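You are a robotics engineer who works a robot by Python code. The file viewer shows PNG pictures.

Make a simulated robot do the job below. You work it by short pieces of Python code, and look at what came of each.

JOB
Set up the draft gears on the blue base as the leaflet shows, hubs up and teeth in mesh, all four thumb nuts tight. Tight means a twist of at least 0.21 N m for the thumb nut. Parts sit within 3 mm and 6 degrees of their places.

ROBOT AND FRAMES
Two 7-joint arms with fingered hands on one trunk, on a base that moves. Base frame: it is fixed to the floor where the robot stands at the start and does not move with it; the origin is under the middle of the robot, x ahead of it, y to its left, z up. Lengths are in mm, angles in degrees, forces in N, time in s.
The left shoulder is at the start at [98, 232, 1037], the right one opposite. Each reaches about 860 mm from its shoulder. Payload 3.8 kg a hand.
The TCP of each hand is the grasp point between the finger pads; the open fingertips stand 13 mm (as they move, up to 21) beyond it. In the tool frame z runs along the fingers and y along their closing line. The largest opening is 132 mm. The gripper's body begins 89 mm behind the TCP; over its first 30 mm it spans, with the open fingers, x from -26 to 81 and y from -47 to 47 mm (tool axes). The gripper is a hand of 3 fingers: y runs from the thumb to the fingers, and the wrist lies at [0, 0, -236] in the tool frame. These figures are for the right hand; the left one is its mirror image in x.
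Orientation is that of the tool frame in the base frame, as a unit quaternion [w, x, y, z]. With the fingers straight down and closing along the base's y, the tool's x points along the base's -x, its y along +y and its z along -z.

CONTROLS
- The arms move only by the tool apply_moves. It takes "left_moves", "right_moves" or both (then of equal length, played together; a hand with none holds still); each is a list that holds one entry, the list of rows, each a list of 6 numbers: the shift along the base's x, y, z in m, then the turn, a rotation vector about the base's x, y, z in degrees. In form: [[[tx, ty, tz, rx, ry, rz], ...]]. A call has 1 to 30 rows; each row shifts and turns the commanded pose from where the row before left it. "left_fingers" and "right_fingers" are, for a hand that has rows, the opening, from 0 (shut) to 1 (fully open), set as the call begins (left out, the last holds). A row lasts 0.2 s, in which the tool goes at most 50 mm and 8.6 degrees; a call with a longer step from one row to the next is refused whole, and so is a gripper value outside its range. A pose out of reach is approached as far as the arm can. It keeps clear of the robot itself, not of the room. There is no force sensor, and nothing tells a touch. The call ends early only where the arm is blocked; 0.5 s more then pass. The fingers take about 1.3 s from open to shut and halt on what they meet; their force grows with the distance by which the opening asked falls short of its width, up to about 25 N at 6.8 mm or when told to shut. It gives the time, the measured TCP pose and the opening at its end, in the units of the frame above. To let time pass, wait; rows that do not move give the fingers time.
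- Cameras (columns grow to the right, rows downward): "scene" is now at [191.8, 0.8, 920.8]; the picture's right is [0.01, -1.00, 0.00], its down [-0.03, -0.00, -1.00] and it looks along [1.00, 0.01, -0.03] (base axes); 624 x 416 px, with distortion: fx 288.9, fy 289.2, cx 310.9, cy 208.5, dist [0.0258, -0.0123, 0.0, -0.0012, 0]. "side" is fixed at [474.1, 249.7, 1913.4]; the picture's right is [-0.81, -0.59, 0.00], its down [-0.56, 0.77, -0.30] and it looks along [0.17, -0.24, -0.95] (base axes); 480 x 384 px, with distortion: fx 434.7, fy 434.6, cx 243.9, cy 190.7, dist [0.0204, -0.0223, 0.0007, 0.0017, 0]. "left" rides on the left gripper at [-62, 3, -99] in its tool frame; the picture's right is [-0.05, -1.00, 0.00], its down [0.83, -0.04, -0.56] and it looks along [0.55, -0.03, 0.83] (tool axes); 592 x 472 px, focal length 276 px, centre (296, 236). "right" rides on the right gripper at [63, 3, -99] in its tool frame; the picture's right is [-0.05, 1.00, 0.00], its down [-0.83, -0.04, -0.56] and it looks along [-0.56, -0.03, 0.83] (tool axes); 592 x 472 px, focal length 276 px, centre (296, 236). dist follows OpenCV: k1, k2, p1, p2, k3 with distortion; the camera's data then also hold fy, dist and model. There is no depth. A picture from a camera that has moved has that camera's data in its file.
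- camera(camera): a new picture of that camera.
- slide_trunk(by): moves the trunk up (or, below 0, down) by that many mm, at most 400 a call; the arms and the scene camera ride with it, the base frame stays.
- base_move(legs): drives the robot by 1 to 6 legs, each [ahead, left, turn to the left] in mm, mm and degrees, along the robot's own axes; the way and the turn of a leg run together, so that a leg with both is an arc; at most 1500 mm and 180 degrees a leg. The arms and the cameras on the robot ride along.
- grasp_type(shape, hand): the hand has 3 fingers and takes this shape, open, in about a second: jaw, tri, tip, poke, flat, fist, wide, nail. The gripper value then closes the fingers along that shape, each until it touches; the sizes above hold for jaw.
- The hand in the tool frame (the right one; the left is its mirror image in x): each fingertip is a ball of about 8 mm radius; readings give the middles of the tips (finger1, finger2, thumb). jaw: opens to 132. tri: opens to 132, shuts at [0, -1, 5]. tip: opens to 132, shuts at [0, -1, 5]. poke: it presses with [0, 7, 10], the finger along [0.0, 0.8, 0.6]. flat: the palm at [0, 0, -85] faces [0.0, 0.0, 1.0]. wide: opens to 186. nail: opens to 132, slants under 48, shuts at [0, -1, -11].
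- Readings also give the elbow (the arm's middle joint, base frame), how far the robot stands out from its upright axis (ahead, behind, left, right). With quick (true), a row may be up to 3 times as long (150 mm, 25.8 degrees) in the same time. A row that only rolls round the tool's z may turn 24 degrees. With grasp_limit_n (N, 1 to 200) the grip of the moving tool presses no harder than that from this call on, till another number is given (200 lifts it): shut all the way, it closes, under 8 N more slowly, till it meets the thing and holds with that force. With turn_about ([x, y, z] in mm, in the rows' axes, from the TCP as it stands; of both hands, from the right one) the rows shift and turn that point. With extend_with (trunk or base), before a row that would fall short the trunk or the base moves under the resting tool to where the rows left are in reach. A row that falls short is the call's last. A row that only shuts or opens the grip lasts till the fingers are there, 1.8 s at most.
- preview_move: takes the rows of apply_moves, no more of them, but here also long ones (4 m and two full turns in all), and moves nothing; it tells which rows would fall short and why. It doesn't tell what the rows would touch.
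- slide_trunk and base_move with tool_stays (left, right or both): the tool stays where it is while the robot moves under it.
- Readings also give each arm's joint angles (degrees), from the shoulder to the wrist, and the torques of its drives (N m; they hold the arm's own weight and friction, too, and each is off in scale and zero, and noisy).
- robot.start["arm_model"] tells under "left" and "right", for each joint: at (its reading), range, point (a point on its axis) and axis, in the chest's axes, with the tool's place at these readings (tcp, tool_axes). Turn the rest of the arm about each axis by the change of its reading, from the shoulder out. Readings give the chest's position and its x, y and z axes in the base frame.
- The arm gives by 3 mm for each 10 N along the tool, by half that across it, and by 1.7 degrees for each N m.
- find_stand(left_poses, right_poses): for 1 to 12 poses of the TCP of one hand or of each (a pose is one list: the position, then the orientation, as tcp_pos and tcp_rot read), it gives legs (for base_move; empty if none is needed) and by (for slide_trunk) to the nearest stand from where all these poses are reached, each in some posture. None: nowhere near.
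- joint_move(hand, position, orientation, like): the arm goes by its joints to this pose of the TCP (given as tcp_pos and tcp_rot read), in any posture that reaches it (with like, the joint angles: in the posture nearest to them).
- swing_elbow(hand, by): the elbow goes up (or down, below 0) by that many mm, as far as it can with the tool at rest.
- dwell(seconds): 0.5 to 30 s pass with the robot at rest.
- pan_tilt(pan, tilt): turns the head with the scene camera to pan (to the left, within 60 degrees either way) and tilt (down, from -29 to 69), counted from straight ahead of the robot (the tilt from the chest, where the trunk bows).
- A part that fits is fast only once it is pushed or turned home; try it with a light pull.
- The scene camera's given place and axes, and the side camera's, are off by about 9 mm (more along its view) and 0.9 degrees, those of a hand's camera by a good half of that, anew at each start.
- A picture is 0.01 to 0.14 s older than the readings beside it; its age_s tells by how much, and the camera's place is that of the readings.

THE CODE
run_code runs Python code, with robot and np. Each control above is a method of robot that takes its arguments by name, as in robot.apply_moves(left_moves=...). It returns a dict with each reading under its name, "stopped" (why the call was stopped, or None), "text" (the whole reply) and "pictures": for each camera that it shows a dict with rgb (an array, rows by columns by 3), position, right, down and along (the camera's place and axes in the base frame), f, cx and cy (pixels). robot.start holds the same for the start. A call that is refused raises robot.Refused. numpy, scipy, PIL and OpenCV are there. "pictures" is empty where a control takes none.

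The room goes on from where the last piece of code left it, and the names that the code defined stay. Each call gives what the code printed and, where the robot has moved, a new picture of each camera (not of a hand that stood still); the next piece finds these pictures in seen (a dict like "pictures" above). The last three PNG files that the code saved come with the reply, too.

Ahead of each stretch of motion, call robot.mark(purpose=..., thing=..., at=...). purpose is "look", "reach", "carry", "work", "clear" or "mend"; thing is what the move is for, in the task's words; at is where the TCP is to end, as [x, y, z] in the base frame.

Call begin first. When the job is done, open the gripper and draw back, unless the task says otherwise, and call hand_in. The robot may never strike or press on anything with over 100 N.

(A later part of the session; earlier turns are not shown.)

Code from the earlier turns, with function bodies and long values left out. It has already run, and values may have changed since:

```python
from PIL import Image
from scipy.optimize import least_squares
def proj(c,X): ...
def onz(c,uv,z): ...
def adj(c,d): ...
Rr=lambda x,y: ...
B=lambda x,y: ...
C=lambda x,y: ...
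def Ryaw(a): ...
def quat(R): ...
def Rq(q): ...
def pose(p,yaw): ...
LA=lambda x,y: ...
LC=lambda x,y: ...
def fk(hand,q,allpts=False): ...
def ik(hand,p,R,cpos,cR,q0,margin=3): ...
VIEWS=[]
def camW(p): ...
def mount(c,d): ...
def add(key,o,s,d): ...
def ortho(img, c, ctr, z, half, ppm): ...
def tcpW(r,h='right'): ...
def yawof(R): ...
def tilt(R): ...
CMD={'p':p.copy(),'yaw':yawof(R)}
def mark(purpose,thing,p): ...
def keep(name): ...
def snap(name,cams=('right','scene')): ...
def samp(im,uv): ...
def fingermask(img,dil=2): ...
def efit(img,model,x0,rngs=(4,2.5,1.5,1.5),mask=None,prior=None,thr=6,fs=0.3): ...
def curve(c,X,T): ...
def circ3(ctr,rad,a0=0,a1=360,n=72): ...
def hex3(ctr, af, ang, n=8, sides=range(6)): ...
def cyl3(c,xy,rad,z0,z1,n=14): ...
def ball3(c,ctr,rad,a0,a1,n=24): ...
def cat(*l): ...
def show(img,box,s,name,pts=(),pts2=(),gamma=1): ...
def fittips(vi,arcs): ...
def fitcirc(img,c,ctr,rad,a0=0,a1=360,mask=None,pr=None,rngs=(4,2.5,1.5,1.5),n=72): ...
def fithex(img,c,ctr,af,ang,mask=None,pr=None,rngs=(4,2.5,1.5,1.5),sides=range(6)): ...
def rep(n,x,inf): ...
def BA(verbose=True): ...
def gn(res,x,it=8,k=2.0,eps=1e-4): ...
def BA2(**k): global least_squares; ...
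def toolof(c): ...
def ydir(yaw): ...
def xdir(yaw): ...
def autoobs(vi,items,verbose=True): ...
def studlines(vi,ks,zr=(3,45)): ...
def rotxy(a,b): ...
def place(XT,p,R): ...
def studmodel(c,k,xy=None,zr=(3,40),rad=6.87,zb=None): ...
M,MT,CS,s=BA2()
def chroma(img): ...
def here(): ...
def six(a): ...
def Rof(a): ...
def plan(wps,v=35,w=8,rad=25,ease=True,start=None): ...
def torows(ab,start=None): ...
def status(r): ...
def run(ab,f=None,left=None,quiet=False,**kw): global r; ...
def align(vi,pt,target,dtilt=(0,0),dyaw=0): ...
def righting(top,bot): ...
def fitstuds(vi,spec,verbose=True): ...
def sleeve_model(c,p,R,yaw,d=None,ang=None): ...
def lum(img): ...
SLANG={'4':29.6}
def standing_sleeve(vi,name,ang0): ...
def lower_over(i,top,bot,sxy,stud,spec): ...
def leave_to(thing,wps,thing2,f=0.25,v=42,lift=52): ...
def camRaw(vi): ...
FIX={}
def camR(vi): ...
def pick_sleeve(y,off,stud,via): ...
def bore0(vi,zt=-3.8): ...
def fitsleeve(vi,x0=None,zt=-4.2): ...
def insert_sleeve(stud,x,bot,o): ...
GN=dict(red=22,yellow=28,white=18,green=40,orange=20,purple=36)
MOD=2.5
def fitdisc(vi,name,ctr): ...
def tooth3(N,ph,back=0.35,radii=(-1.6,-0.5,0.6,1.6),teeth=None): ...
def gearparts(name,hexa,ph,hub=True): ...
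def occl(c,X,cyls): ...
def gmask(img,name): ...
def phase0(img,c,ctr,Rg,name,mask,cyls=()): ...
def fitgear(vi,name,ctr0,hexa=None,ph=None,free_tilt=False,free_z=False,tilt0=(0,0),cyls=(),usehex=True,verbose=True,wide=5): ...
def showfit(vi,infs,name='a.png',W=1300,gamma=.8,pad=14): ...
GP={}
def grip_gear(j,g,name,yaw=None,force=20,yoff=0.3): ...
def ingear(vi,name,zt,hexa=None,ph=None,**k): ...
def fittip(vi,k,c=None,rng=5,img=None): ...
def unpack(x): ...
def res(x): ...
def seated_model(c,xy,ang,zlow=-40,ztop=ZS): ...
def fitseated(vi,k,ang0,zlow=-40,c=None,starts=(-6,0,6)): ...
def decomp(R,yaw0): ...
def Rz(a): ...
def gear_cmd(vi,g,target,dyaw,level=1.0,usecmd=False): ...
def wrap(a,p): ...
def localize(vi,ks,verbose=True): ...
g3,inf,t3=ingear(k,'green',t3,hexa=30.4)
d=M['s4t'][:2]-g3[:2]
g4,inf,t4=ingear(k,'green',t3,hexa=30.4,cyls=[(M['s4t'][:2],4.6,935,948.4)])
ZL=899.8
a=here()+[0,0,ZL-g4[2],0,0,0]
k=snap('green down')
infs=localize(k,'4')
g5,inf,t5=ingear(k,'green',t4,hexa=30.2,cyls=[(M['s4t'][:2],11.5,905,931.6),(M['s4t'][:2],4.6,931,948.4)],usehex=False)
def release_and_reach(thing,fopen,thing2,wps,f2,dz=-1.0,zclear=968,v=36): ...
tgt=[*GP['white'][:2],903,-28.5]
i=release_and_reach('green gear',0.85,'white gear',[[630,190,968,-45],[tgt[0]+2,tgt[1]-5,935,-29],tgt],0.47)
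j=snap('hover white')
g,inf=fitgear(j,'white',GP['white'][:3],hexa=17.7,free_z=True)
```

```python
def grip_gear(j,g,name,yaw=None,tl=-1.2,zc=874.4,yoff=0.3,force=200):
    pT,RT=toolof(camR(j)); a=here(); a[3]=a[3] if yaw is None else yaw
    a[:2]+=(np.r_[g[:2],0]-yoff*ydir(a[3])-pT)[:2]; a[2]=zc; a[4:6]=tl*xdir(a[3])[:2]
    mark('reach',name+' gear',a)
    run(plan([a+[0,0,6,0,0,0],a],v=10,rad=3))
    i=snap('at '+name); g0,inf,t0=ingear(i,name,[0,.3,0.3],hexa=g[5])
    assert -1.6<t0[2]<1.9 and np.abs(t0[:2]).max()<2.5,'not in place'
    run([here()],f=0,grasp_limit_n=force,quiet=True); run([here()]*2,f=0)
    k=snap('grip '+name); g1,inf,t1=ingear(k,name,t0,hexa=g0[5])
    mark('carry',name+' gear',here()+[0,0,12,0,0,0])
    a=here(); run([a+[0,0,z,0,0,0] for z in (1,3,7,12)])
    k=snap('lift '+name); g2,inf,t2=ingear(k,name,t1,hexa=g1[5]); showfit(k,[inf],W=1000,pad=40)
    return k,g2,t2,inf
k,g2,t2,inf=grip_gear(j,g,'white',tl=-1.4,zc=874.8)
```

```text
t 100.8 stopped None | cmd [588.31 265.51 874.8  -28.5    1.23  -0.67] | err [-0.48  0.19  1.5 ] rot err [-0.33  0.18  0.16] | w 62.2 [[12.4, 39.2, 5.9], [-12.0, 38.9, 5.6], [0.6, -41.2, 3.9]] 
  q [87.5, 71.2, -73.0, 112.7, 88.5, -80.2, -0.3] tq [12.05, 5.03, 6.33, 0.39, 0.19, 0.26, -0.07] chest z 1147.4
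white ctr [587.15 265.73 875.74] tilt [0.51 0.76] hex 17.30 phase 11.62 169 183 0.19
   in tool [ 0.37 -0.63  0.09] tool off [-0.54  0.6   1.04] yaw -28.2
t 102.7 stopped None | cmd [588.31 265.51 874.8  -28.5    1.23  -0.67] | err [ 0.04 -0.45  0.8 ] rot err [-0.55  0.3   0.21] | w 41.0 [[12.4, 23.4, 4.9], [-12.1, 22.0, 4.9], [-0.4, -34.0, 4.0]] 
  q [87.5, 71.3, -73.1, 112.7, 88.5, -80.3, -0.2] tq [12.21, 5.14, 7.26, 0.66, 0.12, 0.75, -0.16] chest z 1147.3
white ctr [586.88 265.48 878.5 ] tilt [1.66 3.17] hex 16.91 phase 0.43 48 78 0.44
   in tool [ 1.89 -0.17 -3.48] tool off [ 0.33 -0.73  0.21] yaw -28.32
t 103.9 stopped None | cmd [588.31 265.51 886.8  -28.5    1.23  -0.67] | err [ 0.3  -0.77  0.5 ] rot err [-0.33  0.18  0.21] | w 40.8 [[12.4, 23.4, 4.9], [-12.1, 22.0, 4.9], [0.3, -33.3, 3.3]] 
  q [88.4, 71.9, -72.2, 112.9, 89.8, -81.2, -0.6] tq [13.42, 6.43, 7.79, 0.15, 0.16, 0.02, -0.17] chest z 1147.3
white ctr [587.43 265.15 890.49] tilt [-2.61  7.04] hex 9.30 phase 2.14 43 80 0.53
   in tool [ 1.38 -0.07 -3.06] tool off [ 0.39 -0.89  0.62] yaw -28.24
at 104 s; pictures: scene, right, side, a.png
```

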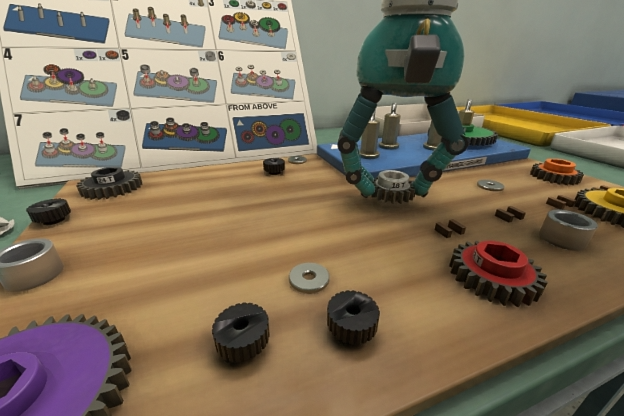

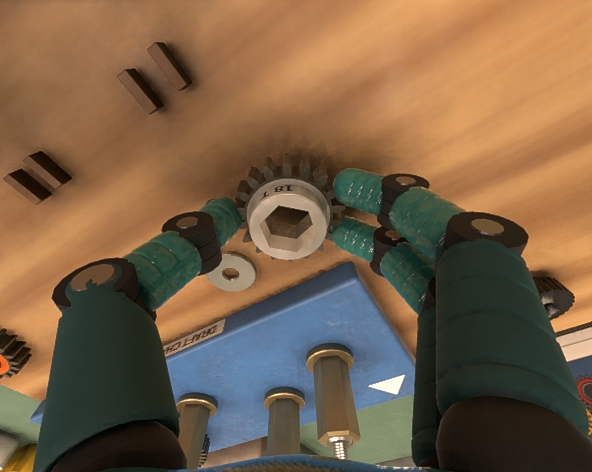

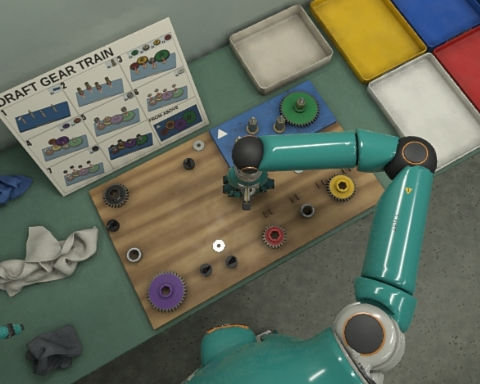

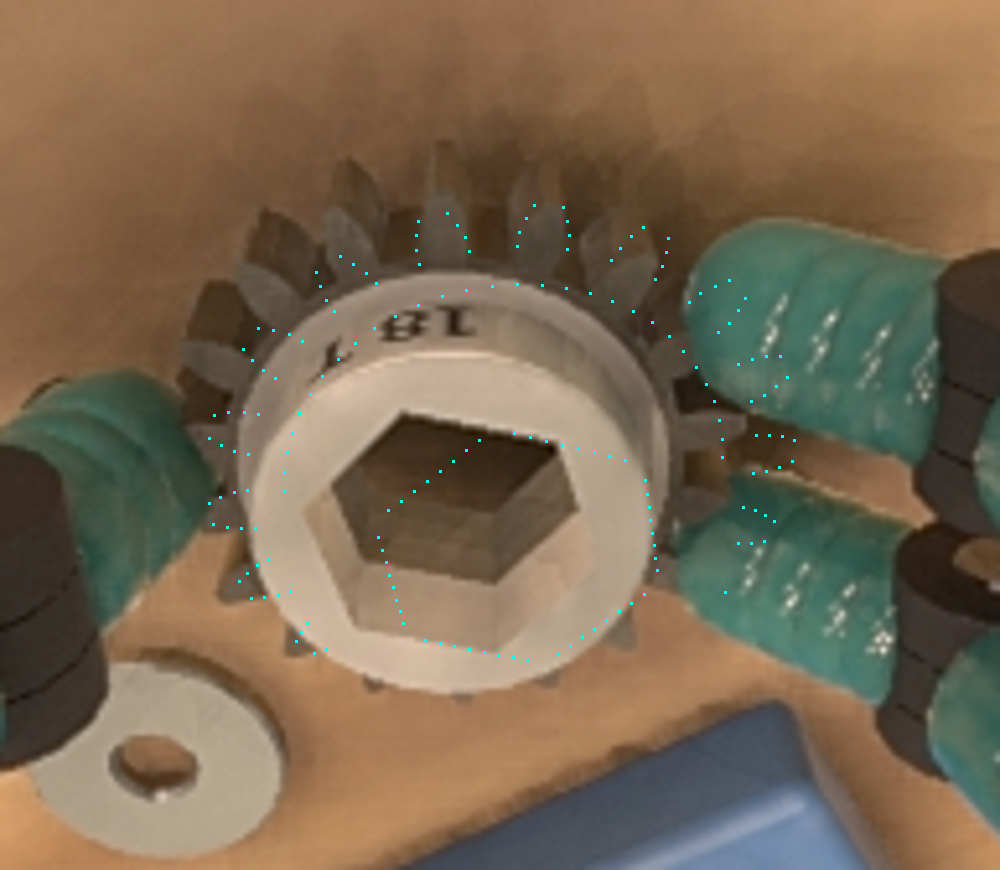

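```python
def guess(name,vi,z=0.3): return np.array([0,VIEWS[vi][2]['right_fingertips'][2][1]+MOD*GN[name]/2+7.0,z])
g2,inf,t2=ingear(k,'white',guess('white',k),hexa=17.5); showfit(k,[inf],W=1000,pad=25)
g2,inf,t2=ingear(k,'white',t2,hexa=g2[5],tilt0=g2[3:5])
```

```text
white ctr [585.69 261.09 888.19] tilt [0.75 0.88] hex 15.84 phase 10.10 138 151 0.19
   in tool [ 0.99 -4.52 -0.86] tool off [ 0.39 -0.89  0.62] yaw -28.24
white ctr [585.69 261.09 888.19] tilt [0.75 0.88] hex 15.84 phase 10.10 138 151 0.19
   in tool [ 0.99 -4.52 -0.86] tool off [ 0.39 -0.89  0.62] yaw -28.24
at 104 s; pictures: a.png
```

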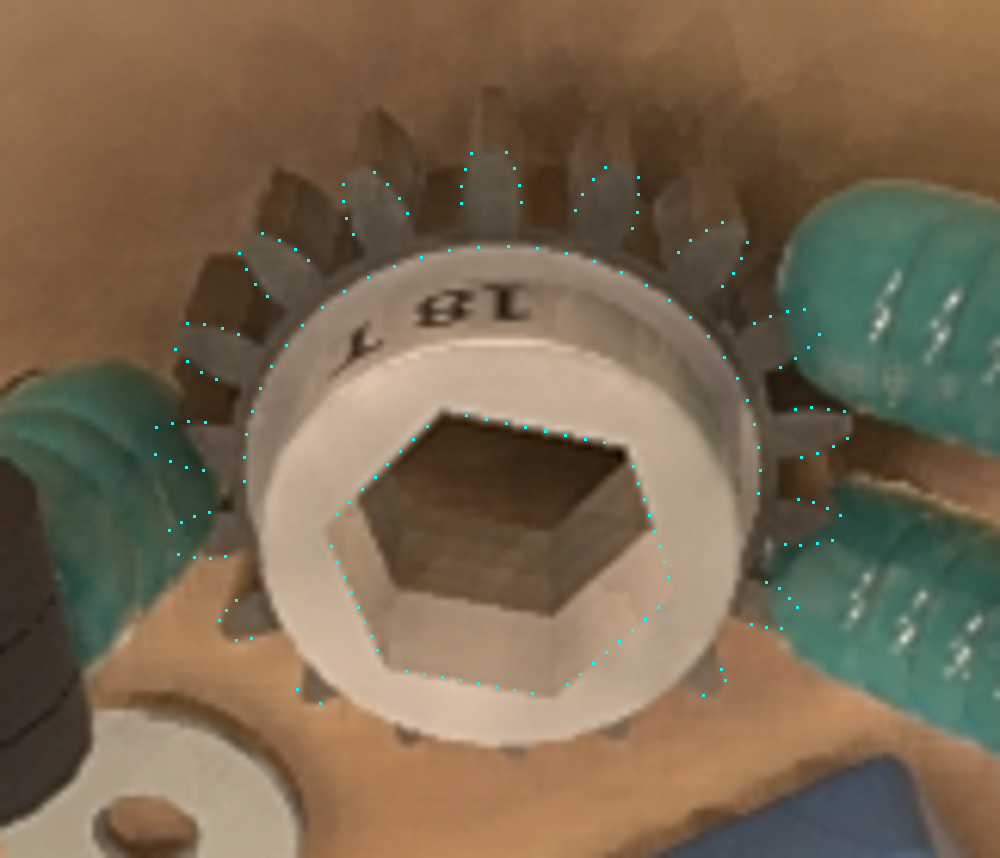

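```python
def studcyl(k,low=905): return [(M['s'+k+'t'][:2],11.6,low,931.6),(M['s'+k+'t'][:2],4.6,931,948.4)]
def carry_gear(k,g2,t2,name,stud,yaw_near,via,tips,level=1.0,sang=None):
    sang=SLANG[stud] if sang is None else sang
    dy=wrap(sang-g2[5]-(yaw_near-CMD['yaw']),60)+(yaw_near-CMD['yaw'])
    b=gear_cmd(k,g2,[*M['s'+stud+'t'][:2],935.5],dy,level=level,usecmd=True); print(b)
    hi=b+[0,0,22,0,0,0]; a=here(); wps=[a+[0,0,30,0,0,0]]
    for (n_,e_,z_,fr) in via: wps.append(np.r_[n_,e_,z_,a[3:]+fr*(b[3:]-a[3:])])
    mark('carry',name+' gear',b)
    ab=plan(wps+[hi+[0,0,4,0,0,0],hi-[0,0,4,0,0,0]],v=28,w=6,rad=20)
    ab=np.vstack([ab,plan([b],v=7,ease=False,start=ab[-1])])
    pv=robot.preview_move(right_moves=[torows(ab[:30])]); assert 'every row is in reach' in pv['text'],pv['text']
    run(ab)
    k=snap(name+' on'); infs=localize(k,tips); g3,inf,t3=ingear(k,name,t2,hexa=sang,cyls=[(M['s'+stud+'t'][:2],4.4,940,948.4)]); showfit(k,[inf]+infs)
    print('stud - gear',M['s'+stud+'t'][:2]-g3[:2]); return k,g3,t3
g2[3:5]-=[.5,.7]
k,g3,t3=carry_gear(k,g2,t2,'white','3',-76,[(610,215,965,.45),(680,120,974,.95)],'342')
```

```text
[701.21 107.47 946.73 -74.14   0.08  -1.3 ]
t 107.1 stopped None | cmd [701.21 107.47 946.73 -74.14   0.08  -1.3 ] | err [ 0.82 -0.27  2.07] rot err [-0.03  0.02  0.27] | w 41.1 [[12.4, 23.4, 4.9], [-12.1, 22.0, 4.9], [0.3, -33.3, 3.3]] 
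  q [92.0, 74.0, -71.3, 76.6, 95.8, -87.5, 7.7] tq [14.42, 6.82, 7.58, -0.19, 0.09, 0.17, -0.19] chest z 1148.3
  tip 3 [1.62 1.66] 2.89 33 38 True
  tip 4 [1.74 1.57] 2.8 36 36 True
  tip 2 [1.61 1.42] 2.99 39 40 True
  camera shift [-1.63 -1.43  0.2  -0.    0.03 -0.02] true-cmd [-0.27 -1.24  0.72]
white ctr [696.44 105.85 948.08] tilt [ 0.67 -0.02] hex 30.24 phase 4.41 128 135 0.17
   in tool [ 0.89 -4.41 -0.72] tool off [-0.27 -1.24  0.72] yaw -73.91
stud - gear [0.64 1.01]
at 107 s; pictures: scene, right, side, a.png
```

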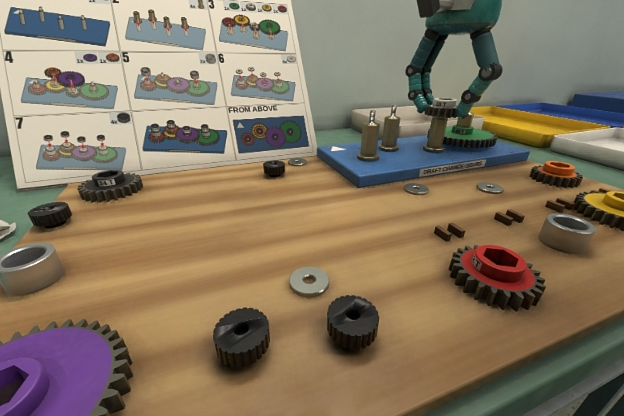

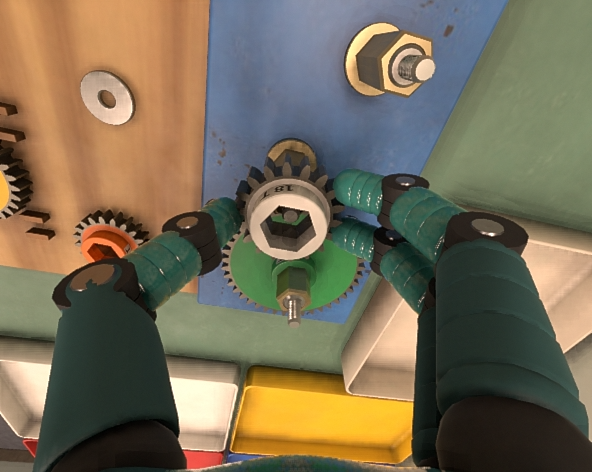

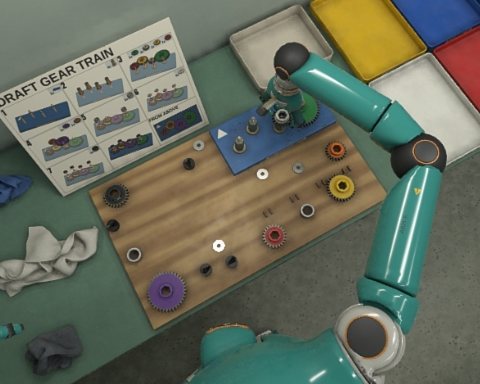

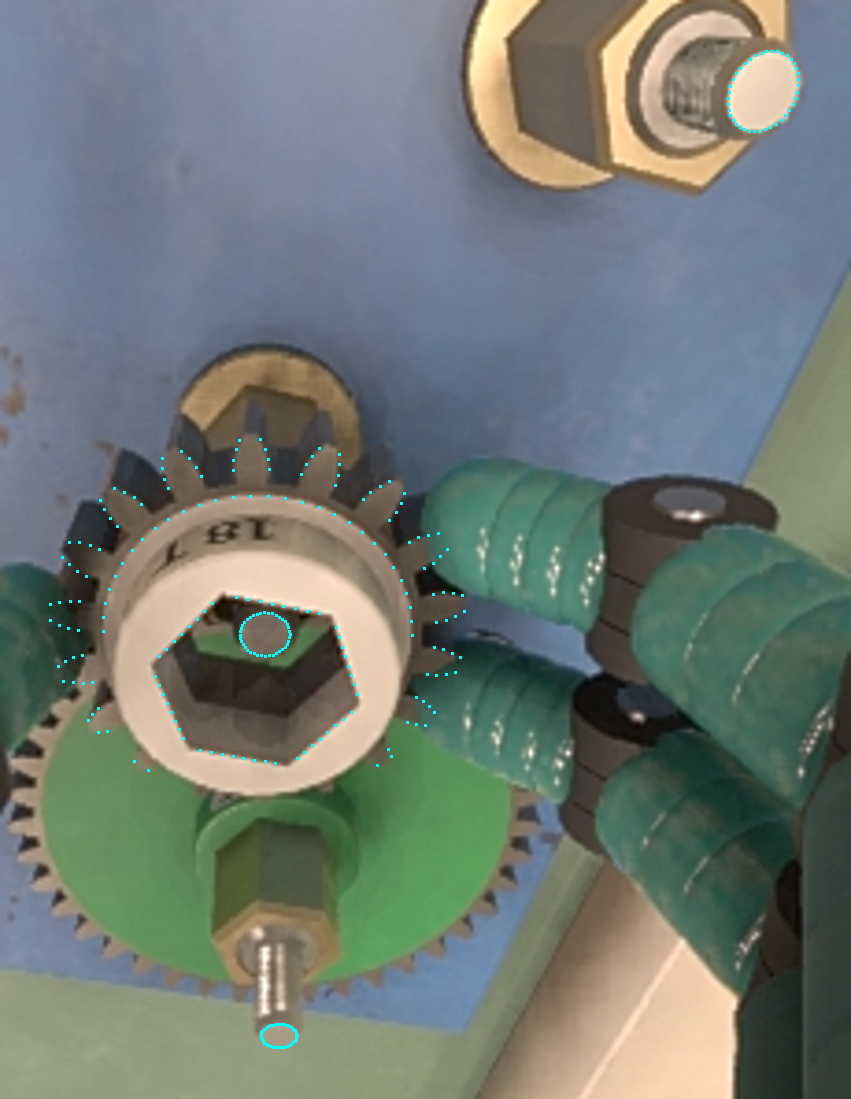

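```python
def meshturn(nameB,gB,nameA,gA,cB=None):
    """turn of B (deg) that meshes it with A"""
    cB=gB[:2] if cB is None else cB; d=cB-gA[:2]; th=np.degrees(np.arctan2(d[1],d[0])); NA,NB=GN[nameA],GN[nameB]
    return wrap(180-NA*(gA[6]-th)-NB*(gB[6]-th-180),360)/NB
def heldcyl(g,name): return [(g[:2],MOD*GN[name]/2+3.5,g[2]-12.4,g[2]),(g[:2],17.5,g[2],g[2]+9.4)]
def neighbour(vi,name,stud,z,g,gname,ph=None,extra=[]):
    return fitgear(vi,name,[*M['s'+stud+'t'][:2],z],hexa=0,ph=ph,usehex=False,cyls=studcyl(stud,z+5)+heldcyl(g,gname)+extra,wide=2.5)
def enter_gear(k,g3,t3,name,stud,tips,sang=None):
    sang=SLANG[stud] if sang is None else sang
    d=M['s'+stud+'t'][:2]-g3[:2]; assert np.abs(d).max()<3
    a=turn_about(here(),g3[:2],wrap(sang-g3[5],60)); a[:2]+=d; a[2]-=.6
    mark('carry',name+' gear',a-[0,0,10,0,0,0])
    run(np.vstack([a,plan([a-[0,0,9,0,0,0]],v=2.3,ease=False,start=a)]))
    k=snap(name+' in'); infs=localize(k,tips); g4,inf,t4=ingear(k,name,t3,hexa=sang,cyls=[(M['s'+stud+'t'][:2],4.6,935,948.4)]); showfit(k,[inf]+infs)
    ok=abs(t4[2]-t3[2])<.8 and toolof(camR(k))[0][2]-CMD['p'][2]<2.2; print('entered',ok)
    return k,g4,t4,ok
def turn_about(a,xy,d,k=None):
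    a=np.array(a,float); pT=a[:2]+(toolof(camR(len(VIEWS)-1))[0]-VIEWS[-1][3])[:2]
    b=np.r_[a[:3],decomp(Rz(d)@Rof(a),a[3]+d)]; b[:2]+=(Rz(d)[:2,:2]-np.eye(2))@(pT-xy); return b
gG,inf=neighbour(k,'green','4',899.3,g3,'white'); print('turn',meshturn('white',g3,'green',gG,M['s3t'][:2]))
k,g4,t4,ok=enter_gear(k,g3,t3,'white','3','342')
gG,inf=neighbour(k,'green','4',899.3,g4,'white'); print('turn',meshturn('white',g4,'green',gG)); showfit(k,[inf],'b.png',W=900)
```

```text
green ctr [715.14  36.72 899.3 ] tilt [ 0. -0.] hex 0.00 phase 3.51 223 241 0.19
turn -5.685023674929855
t 108.5 stopped None | cmd [701.85 108.48 937.13 -74.18   0.08  -1.3 ] | err [1.2  0.31 1.07] rot err [-0.03  0.02  0.31] | w 41.1 [[12.4, 23.4, 4.9], [-12.1, 22.0, 4.9], [0.3, -33.3, 3.3]] 
  q [91.1, 73.5, -71.4, 76.6, 95.4, -86.5, 7.9] tq [14.64, 8.13, 7.57, 0.18, -0.01, 0.17, -0.09] chest z 1148.2
  tip 3 [0.57 0.86] 3.01 39 40 True
  tip 4 [0.51 1.33] 2.9 31 33 True
  tip 2 [0.23 0.4 ] 2.96 40 40 True
  camera shift [-0.56 -0.39  0.68  0.   -0.   -0.07] true-cmd [ 0.22 -1.3   0.87]
white ctr [697.54 106.83 938.67] tilt [1.03 0.13] hex 30.18 phase 4.39 135 141 0.16
   in tool [ 0.92 -4.42 -0.77] tool off [ 0.22 -1.3   0.87] yaw -73.93
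entered True
green ctr [715.28  36.9  899.3 ] tilt [ 0. -0.] hex 0.00 phase 3.45 230 250 0.19
turn -6.19844698288216
at 108 s; pictures: scene, right, side, a.png, b.png
```

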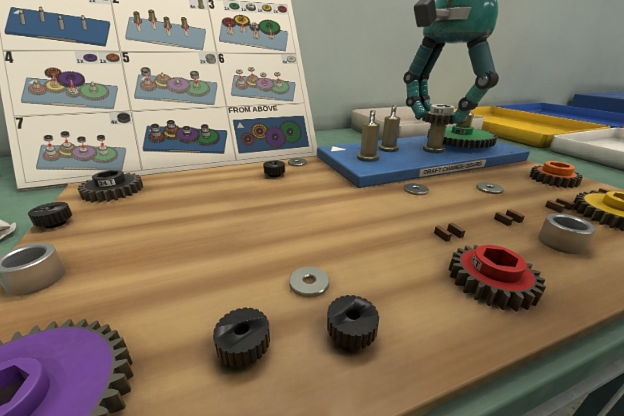

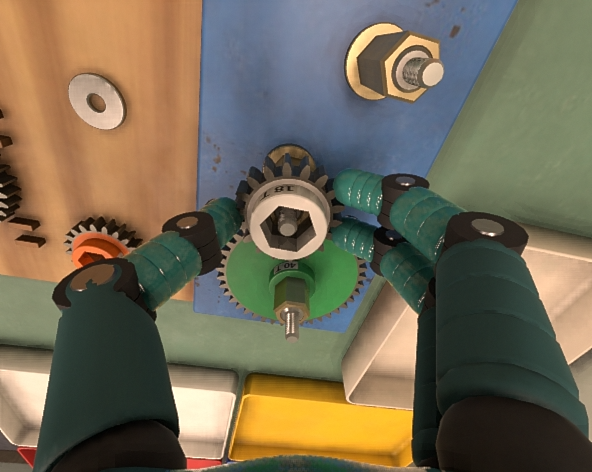

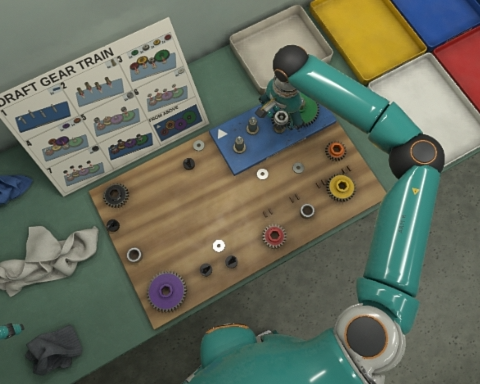

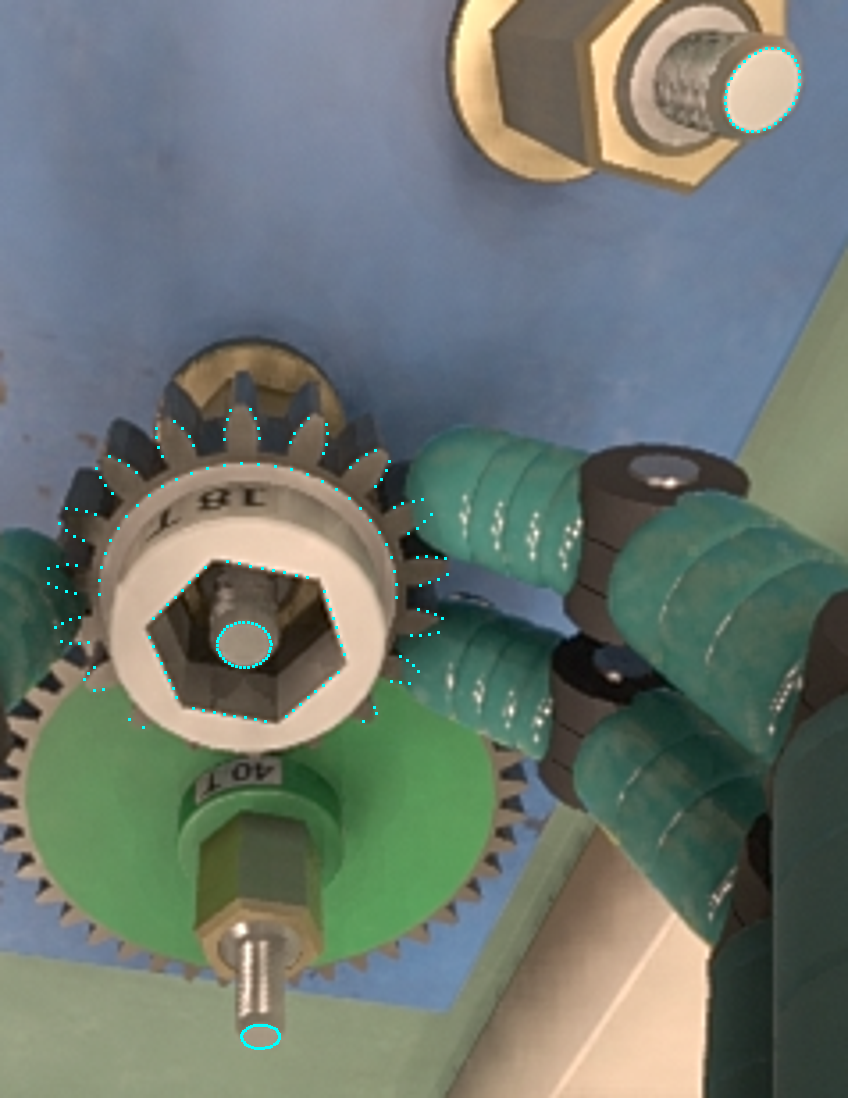

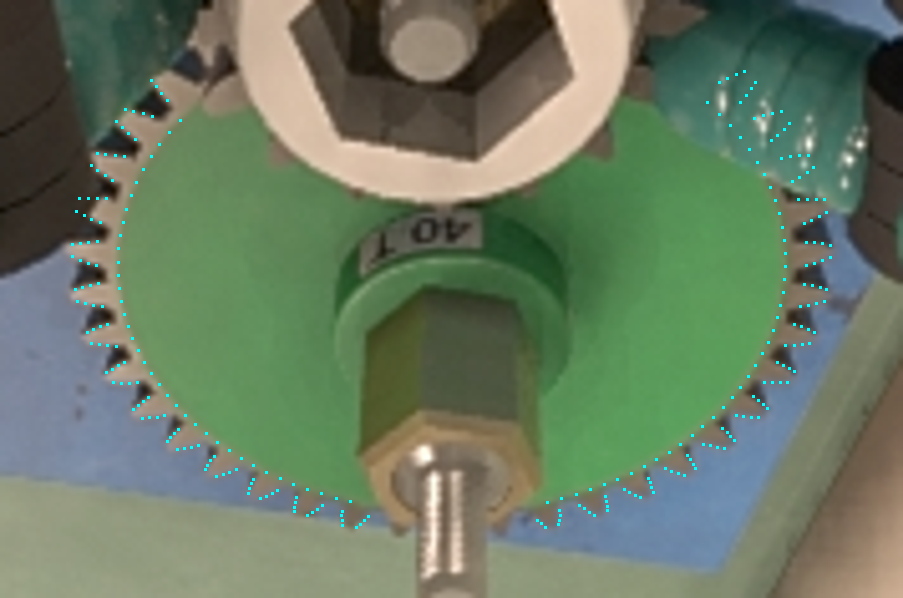

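```python
def mesh_down(k,g4,t4,name,stud,tips,nb,zseat,extra=[]):
    """nb: (name, stud) of the gear to mesh with"""
    gA,_=neighbour(k,nb[0],nb[1],zseat,g4,name,extra=extra); d=meshturn(name,g4,nb[0],gA); print('turn',d)
    a=turn_about(here(),g4[:2],d); a[2]+=zseat+12.4+2.6-g4[2]
    mark('carry',name+' gear',a-[0,0,15,0,0,0])
    run(plan([a],v=6,w=2.5))
    k=snap(name+' above teeth'); localize(k,tips,False)
    g5,inf,t5=ingear(k,name,t4,hexa=g4[5]+d,ph=g4[6]+d,cyls=studcyl(stud,g4[2]-25),usehex=False)
    gA,infA=neighbour(k,nb[0],nb[1],zseat,g5,name,ph=gA[6],extra=extra); d=meshturn(name,g5,nb[0],gA); print('left to turn',d,'=',np.radians(d)*MOD*GN[name]/2,'mm'); showfit(k,[inf,infA])
    return k,g5,t5,gA,d
def mesh_in(k,g5,t5,d,name,stud,tips,zseat):
    assert abs(d)<2.5
    a=turn_about(here(),g5[:2],d); a[2]-=.5; z0=g5[2]-.5
    run(np.vstack([a,plan([a-[0,0,6,0,0,0]],v=2,ease=False,start=a)]))
    k=snap(name+' in teeth'); localize(k,tips,False); g6,inf,t6=ingear(k,name,t5,hexa=g5[5]+d,ph=g5[6]+d,cyls=studcyl(stud,g5[2]-2),usehex=False)
    ok=abs(t6[2]-t5[2])<.7 and np.abs(g6[3:5]-g5[3:5]).max()<1.2 and abs(g6[2]-(z0-6))<1.3; print('meshing',ok)
    if ok:
        run(plan([here()+[0,0,zseat-g6[2],0,0,0]],v=4,ease=False))
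        k=snap(name+' down'); localize(k,tips,False); g6,inf,t6=ingear(k,name,t6,hexa=g6[5],ph=g6[6],cyls=studcyl(stud,zseat+8),usehex=False)
    showfit(k,[inf],pad=50); return k,g6,t6,ok
ZL=899.4
k,g5,t5,gA,d=mesh_down(k,g4,t4,'white','3','342',('green','4'),ZL)
```

```text
green ctr [715.26  37.   899.4 ] tilt [ 0. -0.] hex 0.00 phase 3.46 226 247 0.20
turn -6.18346663270596
t 110.2 stopped None | cmd [701.86 107.99 912.86 -80.36  -0.06  -1.3 ] | err [ 0.81 -0.27  0.34] rot err [ 0.05  0.28 -0.03] | w 41.1 [[12.4, 23.4, 4.9], [-12.1, 22.0, 4.9], [0.3, -33.3, 3.3]] 
  q [88.7, 72.7, -71.7, 76.6, 94.4, -84.0, 14.5] tq [14.68, 7.03, 7.58, -0.22, 0.07, 0.09, -0.12] chest z 1148.2
white ctr [697.15 107.11 913.46] tilt [0.01 0.24] hex 24.00 phase 18.15 73 76 0.17
   in tool [ 0.72 -4.41 -0.37] tool off [-0.22 -0.83  0.31] yaw -80.16
green ctr [714.81  36.65 899.4 ] tilt [-0. -0.] hex 0.00 phase 3.45 268 285 0.16
left to turn -0.4878635386176029 = -0.1915835636094227 mm
at 110 s; pictures: scene, right, side, a.png
```

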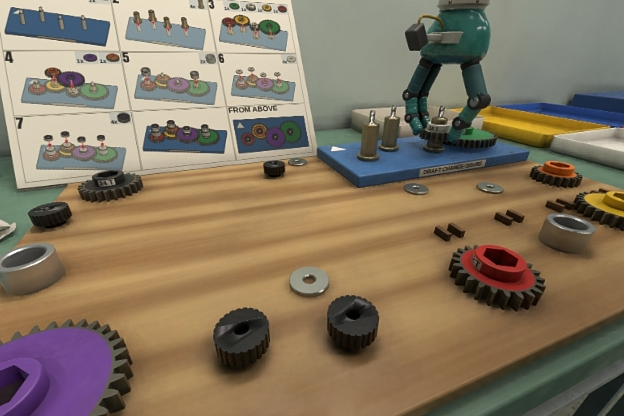

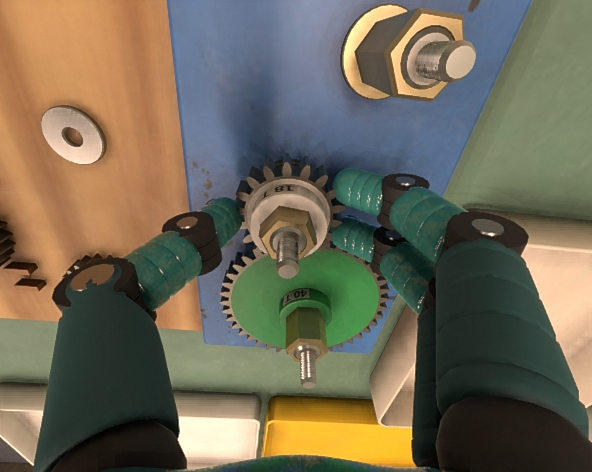

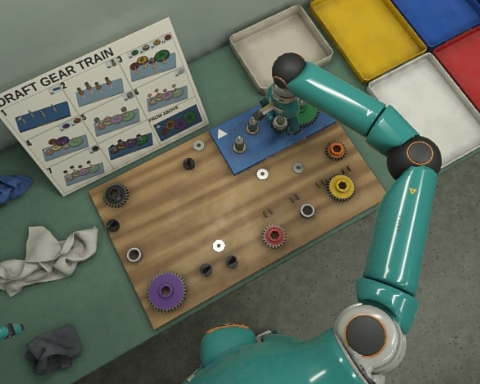

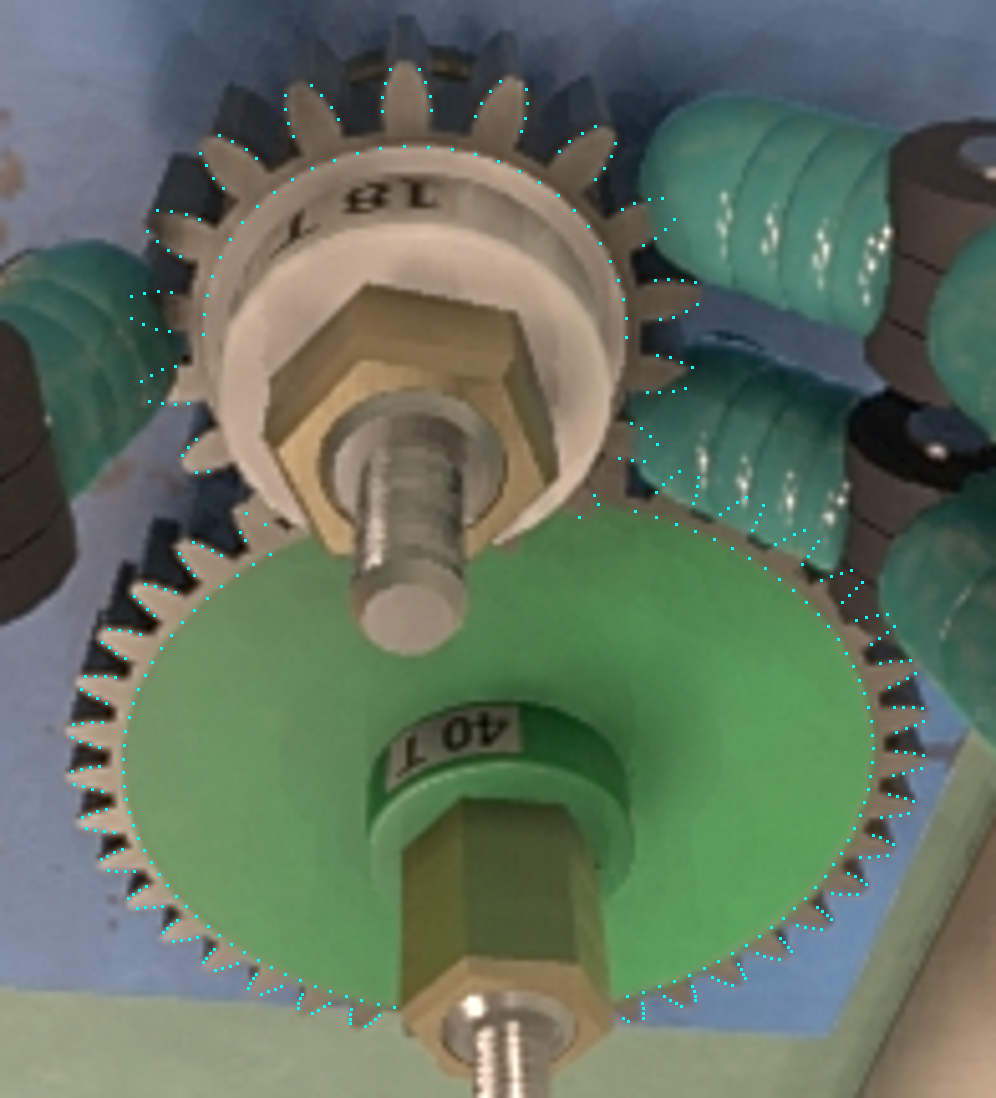

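```python
k,g6,t6,ok=mesh_in(k,g5,t5,d*.7,'white','3','342',ZL)
gG,inf=neighbour(k,'green','4',ZL,g6,'white',ph=3.45)
show(VIEWS[k][1]['scene']['rgb'],(390,80,510,170),9,'b.png',gamma=.8)
```

```text
t 111.2 stopped None | cmd [701.86 107.96 906.36 -80.7   -0.07  -1.3 ] | err [2.11 0.04 0.54] rot err [0.05 0.28 0.31] | w 41.1 [[12.4, 23.4, 4.9], [-12.1, 22.0, 4.9], [0.3, -33.3, 3.3]] 
  q [88.0, 72.5, -71.7, 76.5, 94.2, -83.3, 14.4] tq [14.39, 8.04, 7.18, -0.25, -0.14, -0.05, -0.13] chest z 1148.2
white ctr [697.24 106.61 907.16] tilt [-0.22  0.2 ] hex 23.66 phase 17.85 69 71 0.18
   in tool [ 0.77 -4.36 -0.32] tool off [-0.18 -1.39  0.57] yaw -80.42
meshing True
t 112.1 stopped None | cmd [701.86 107.96 898.6  -80.7   -0.07  -1.3 ] | err [-0.36 -0.35  0.5 ] rot err [0.05 0.28 0.15] | w 41.1 [[12.4, 23.4, 4.9], [-12.1, 22.0, 4.9], [0.3, -33.3, 3.3]] 
  q [87.4, 72.1, -71.8, 76.3, 93.8, -82.7, 14.5] tq [14.8, 6.84, 7.21, 0.23, 0.25, 0.19, -0.16] chest z 1148.3
white ctr [697.38 106.88 900.25] tilt [-0.19 -0.22] hex 23.66 phase 17.93 55 56 0.11
   in tool [ 0.8  -4.37 -0.57] tool off [-0.02 -1.16  1.17] yaw -80.51
green ctr [715.08  36.52 899.4 ] tilt [-0. -0.] hex 0.00 phase 3.43 312 336 0.20
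at 112 s; pictures: scene, right, side, a.png, b.png
```

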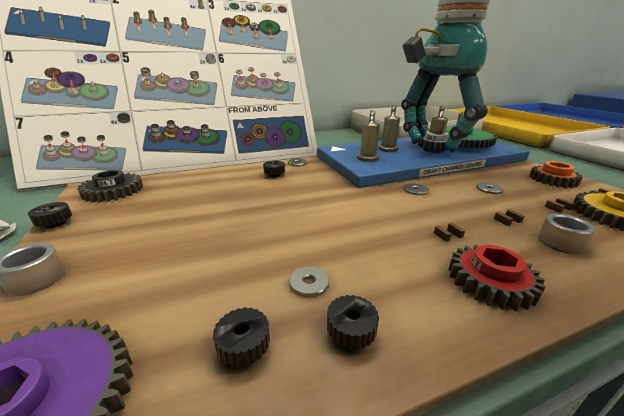

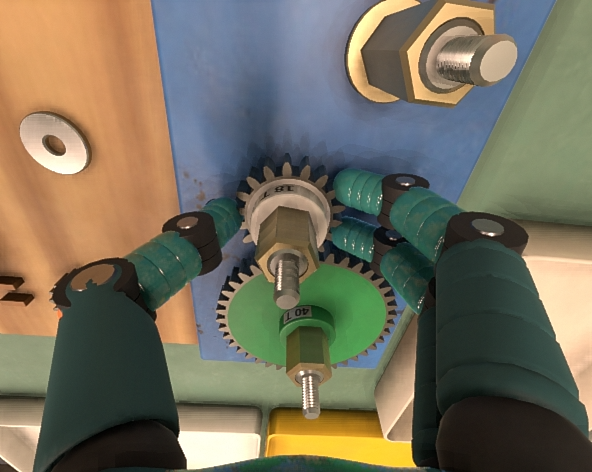

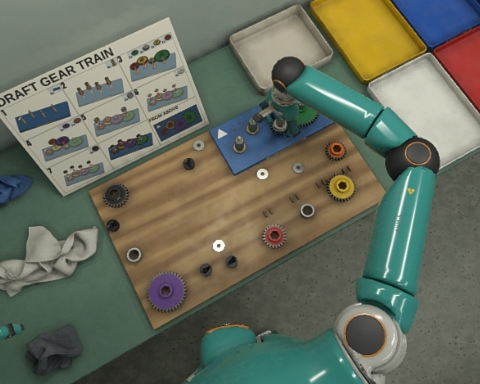

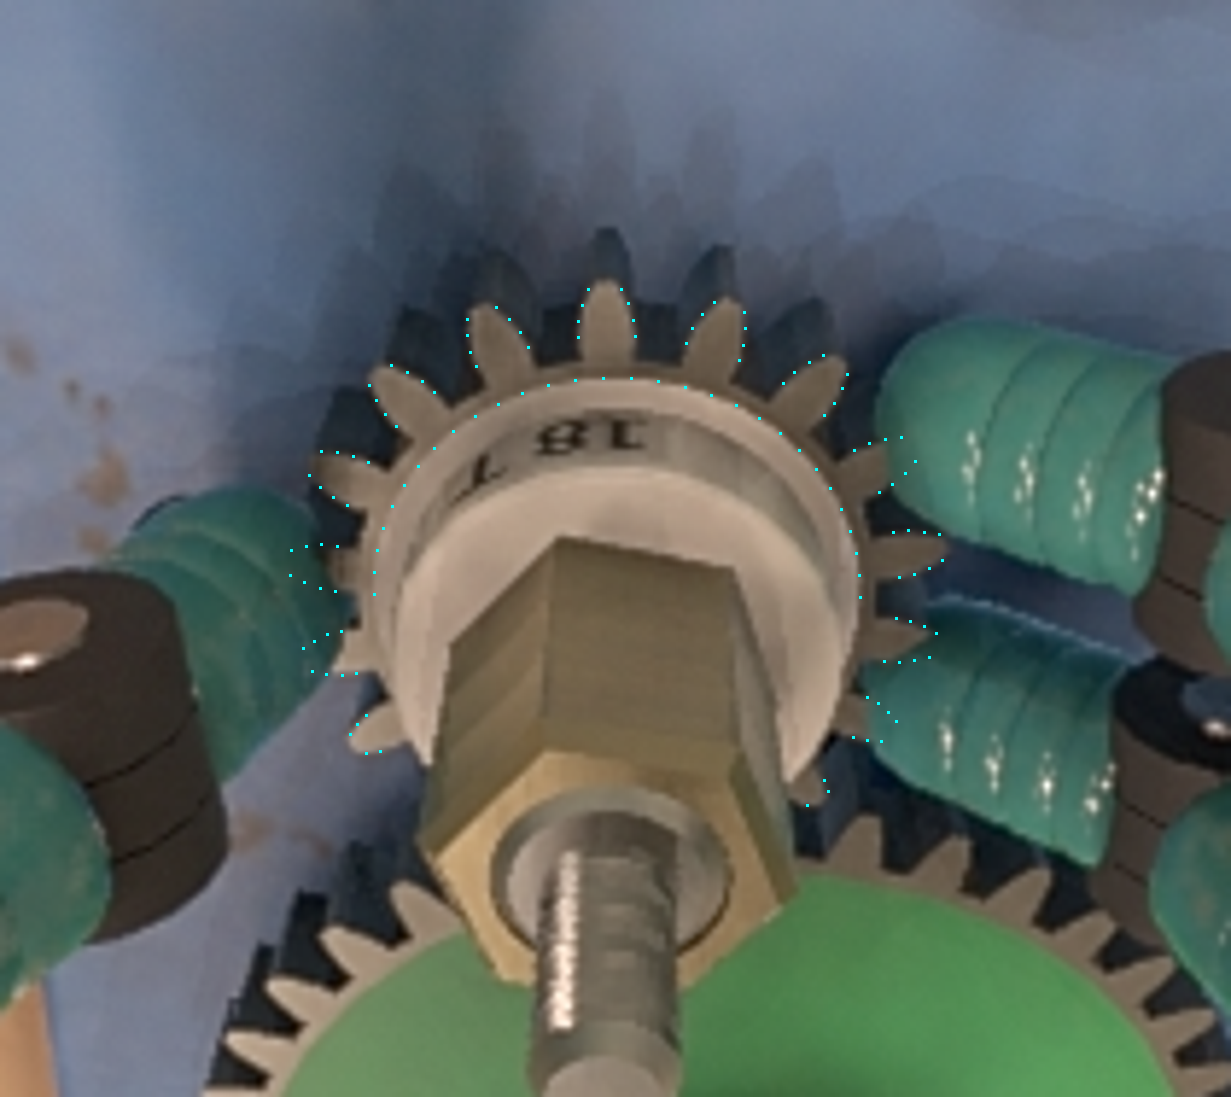

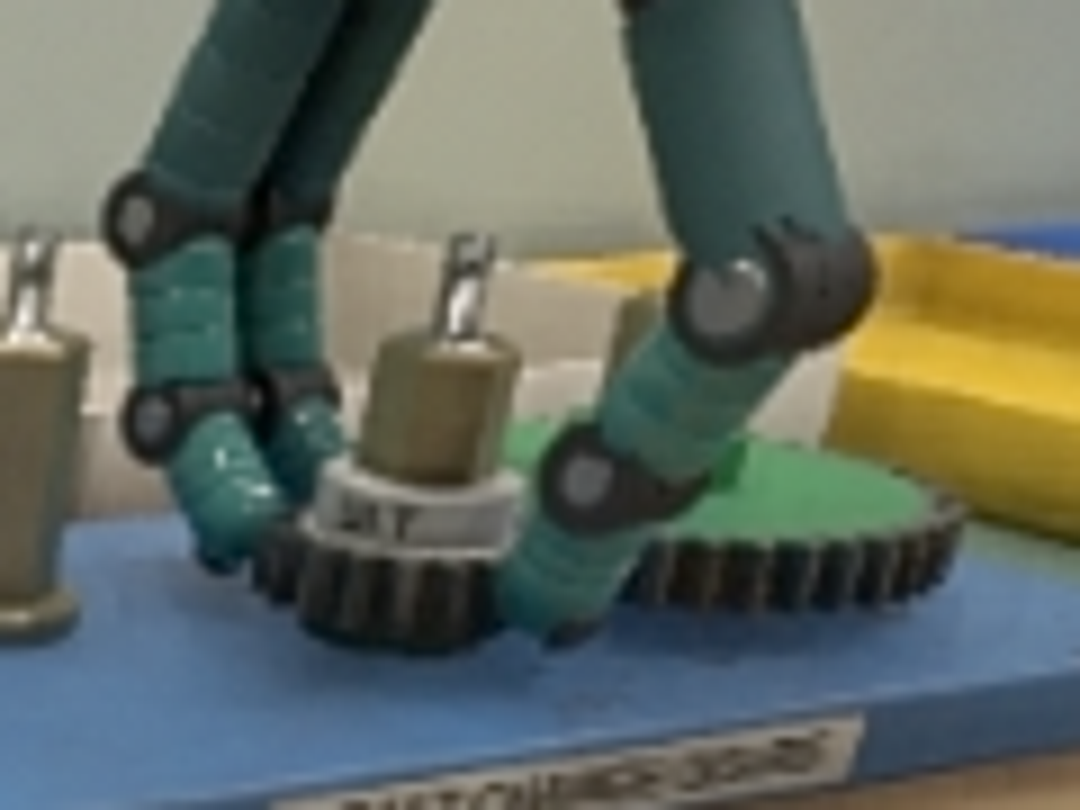

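```python
c=camR(3)
for nm,pts in dict(r1=[(240,283),(283,350)],r2=[(311,272),(342,340)],r3=[(563,232),(578,304)],r4=[(630,221),(641,295)],r5=[(901,177),(901,256)],r6=[(975,165),(971,245)]).items(): print(nm,onz(c,np.array(pts)/2.5,869)[:,:2].ravel())
c=CS[(2,'right')]; print(onz(c,np.array([(418,580),(440,633),(478,592),(492,628)])/6+[30,70],869)[:,:2])
im=ortho(VIEWS[2][1]['right']['rgb'],CS[(2,'right')],[510,60],869,110,4.5); Image.fromarray(im).save('a.png')
```

```text
r1 [510.    78.48 526.13  80.83]
r2 [510.01  96.57 525.81  96.75]
r3 [509.84 158.3  525.47 157.57]
r4 [509.72 174.07 525.52 173.16]
r5 [509.37 235.18 525.31 235.08]
r6 [509.28 251.17 525.15 251.09]
[[509.88   4.14]
 [526.37   3.4 ]
 [514.29  20.39]
 [525.51  19.82]]
at 112 s; pictures: a.png
```

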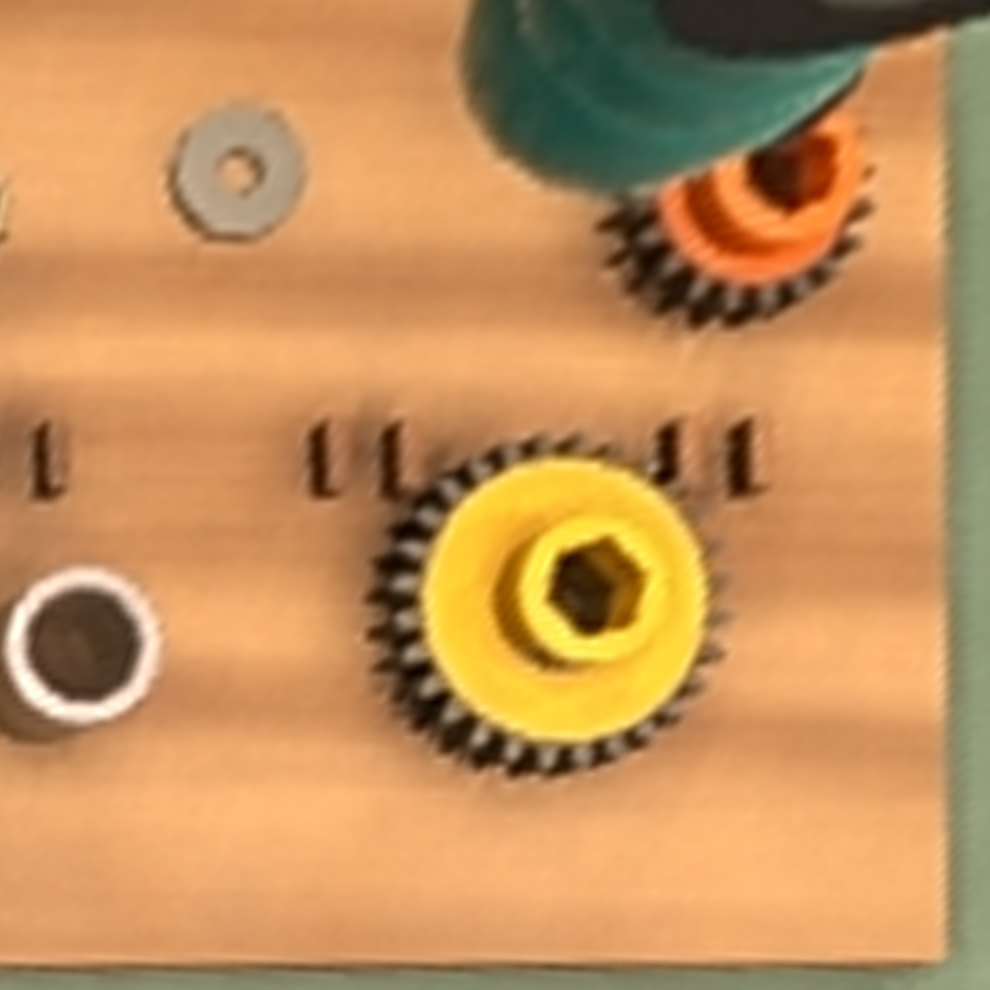

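```python
tgt=[*GP['yellow'][:2],903,-90]
i=release_and_reach('white gear',0.48,'yellow gear',[[620,85,972,-84],[tgt[0]+8,tgt[1]+2,935,-90],tgt],0.665,dz=-0.6)
localize(i,'342',False); gW,inf,_=ingear(i,'white',t6,hexa=23.7,cyls=studcyl('3',907),usehex=False)
j=snap('hover yellow'); g,inf=fitgear(j,'yellow',GP['yellow'][:3],hexa=15.4,free_z=True); showfit(j,[inf],W=900); print(toolof(camR(j))[0]-CMD['p'])
```

```text
t 117.8 stopped None | cmd [484.36  48.79 903.   -90.     0.     0.  ] | err [1.35 0.07 2.7 ] rot err [-0.23  0.28 -0.02] | w 86.2 [[11.7, 52.2, 5.2], [-11.4, 51.9, 5.0], [-0.7, -51.9, 3.7]] 
  q [75.0, 111.9, -73.1, 121.7, 99.3, -68.6, 28.8] tq [6.2, 7.73, 6.55, -0.7, 0.16, -0.02, -0.16] chest z 1147.6
white ctr [697.07 107.27 900.39] tilt [-0.17 -0.23] hex 23.70 phase 18.18 85 86 0.16
   in tool [ 0.53 -4.22 -1.94] tool off [-0.5  -0.51  0.54] yaw -80.48
yellow ctr [485.2   49.   875.28] tilt [ 0. -0.] hex 15.33 phase 6.96 348 353 0.18
[0.87 0.77 0.83]
at 118 s; pictures: scene, right, side, a.png
```

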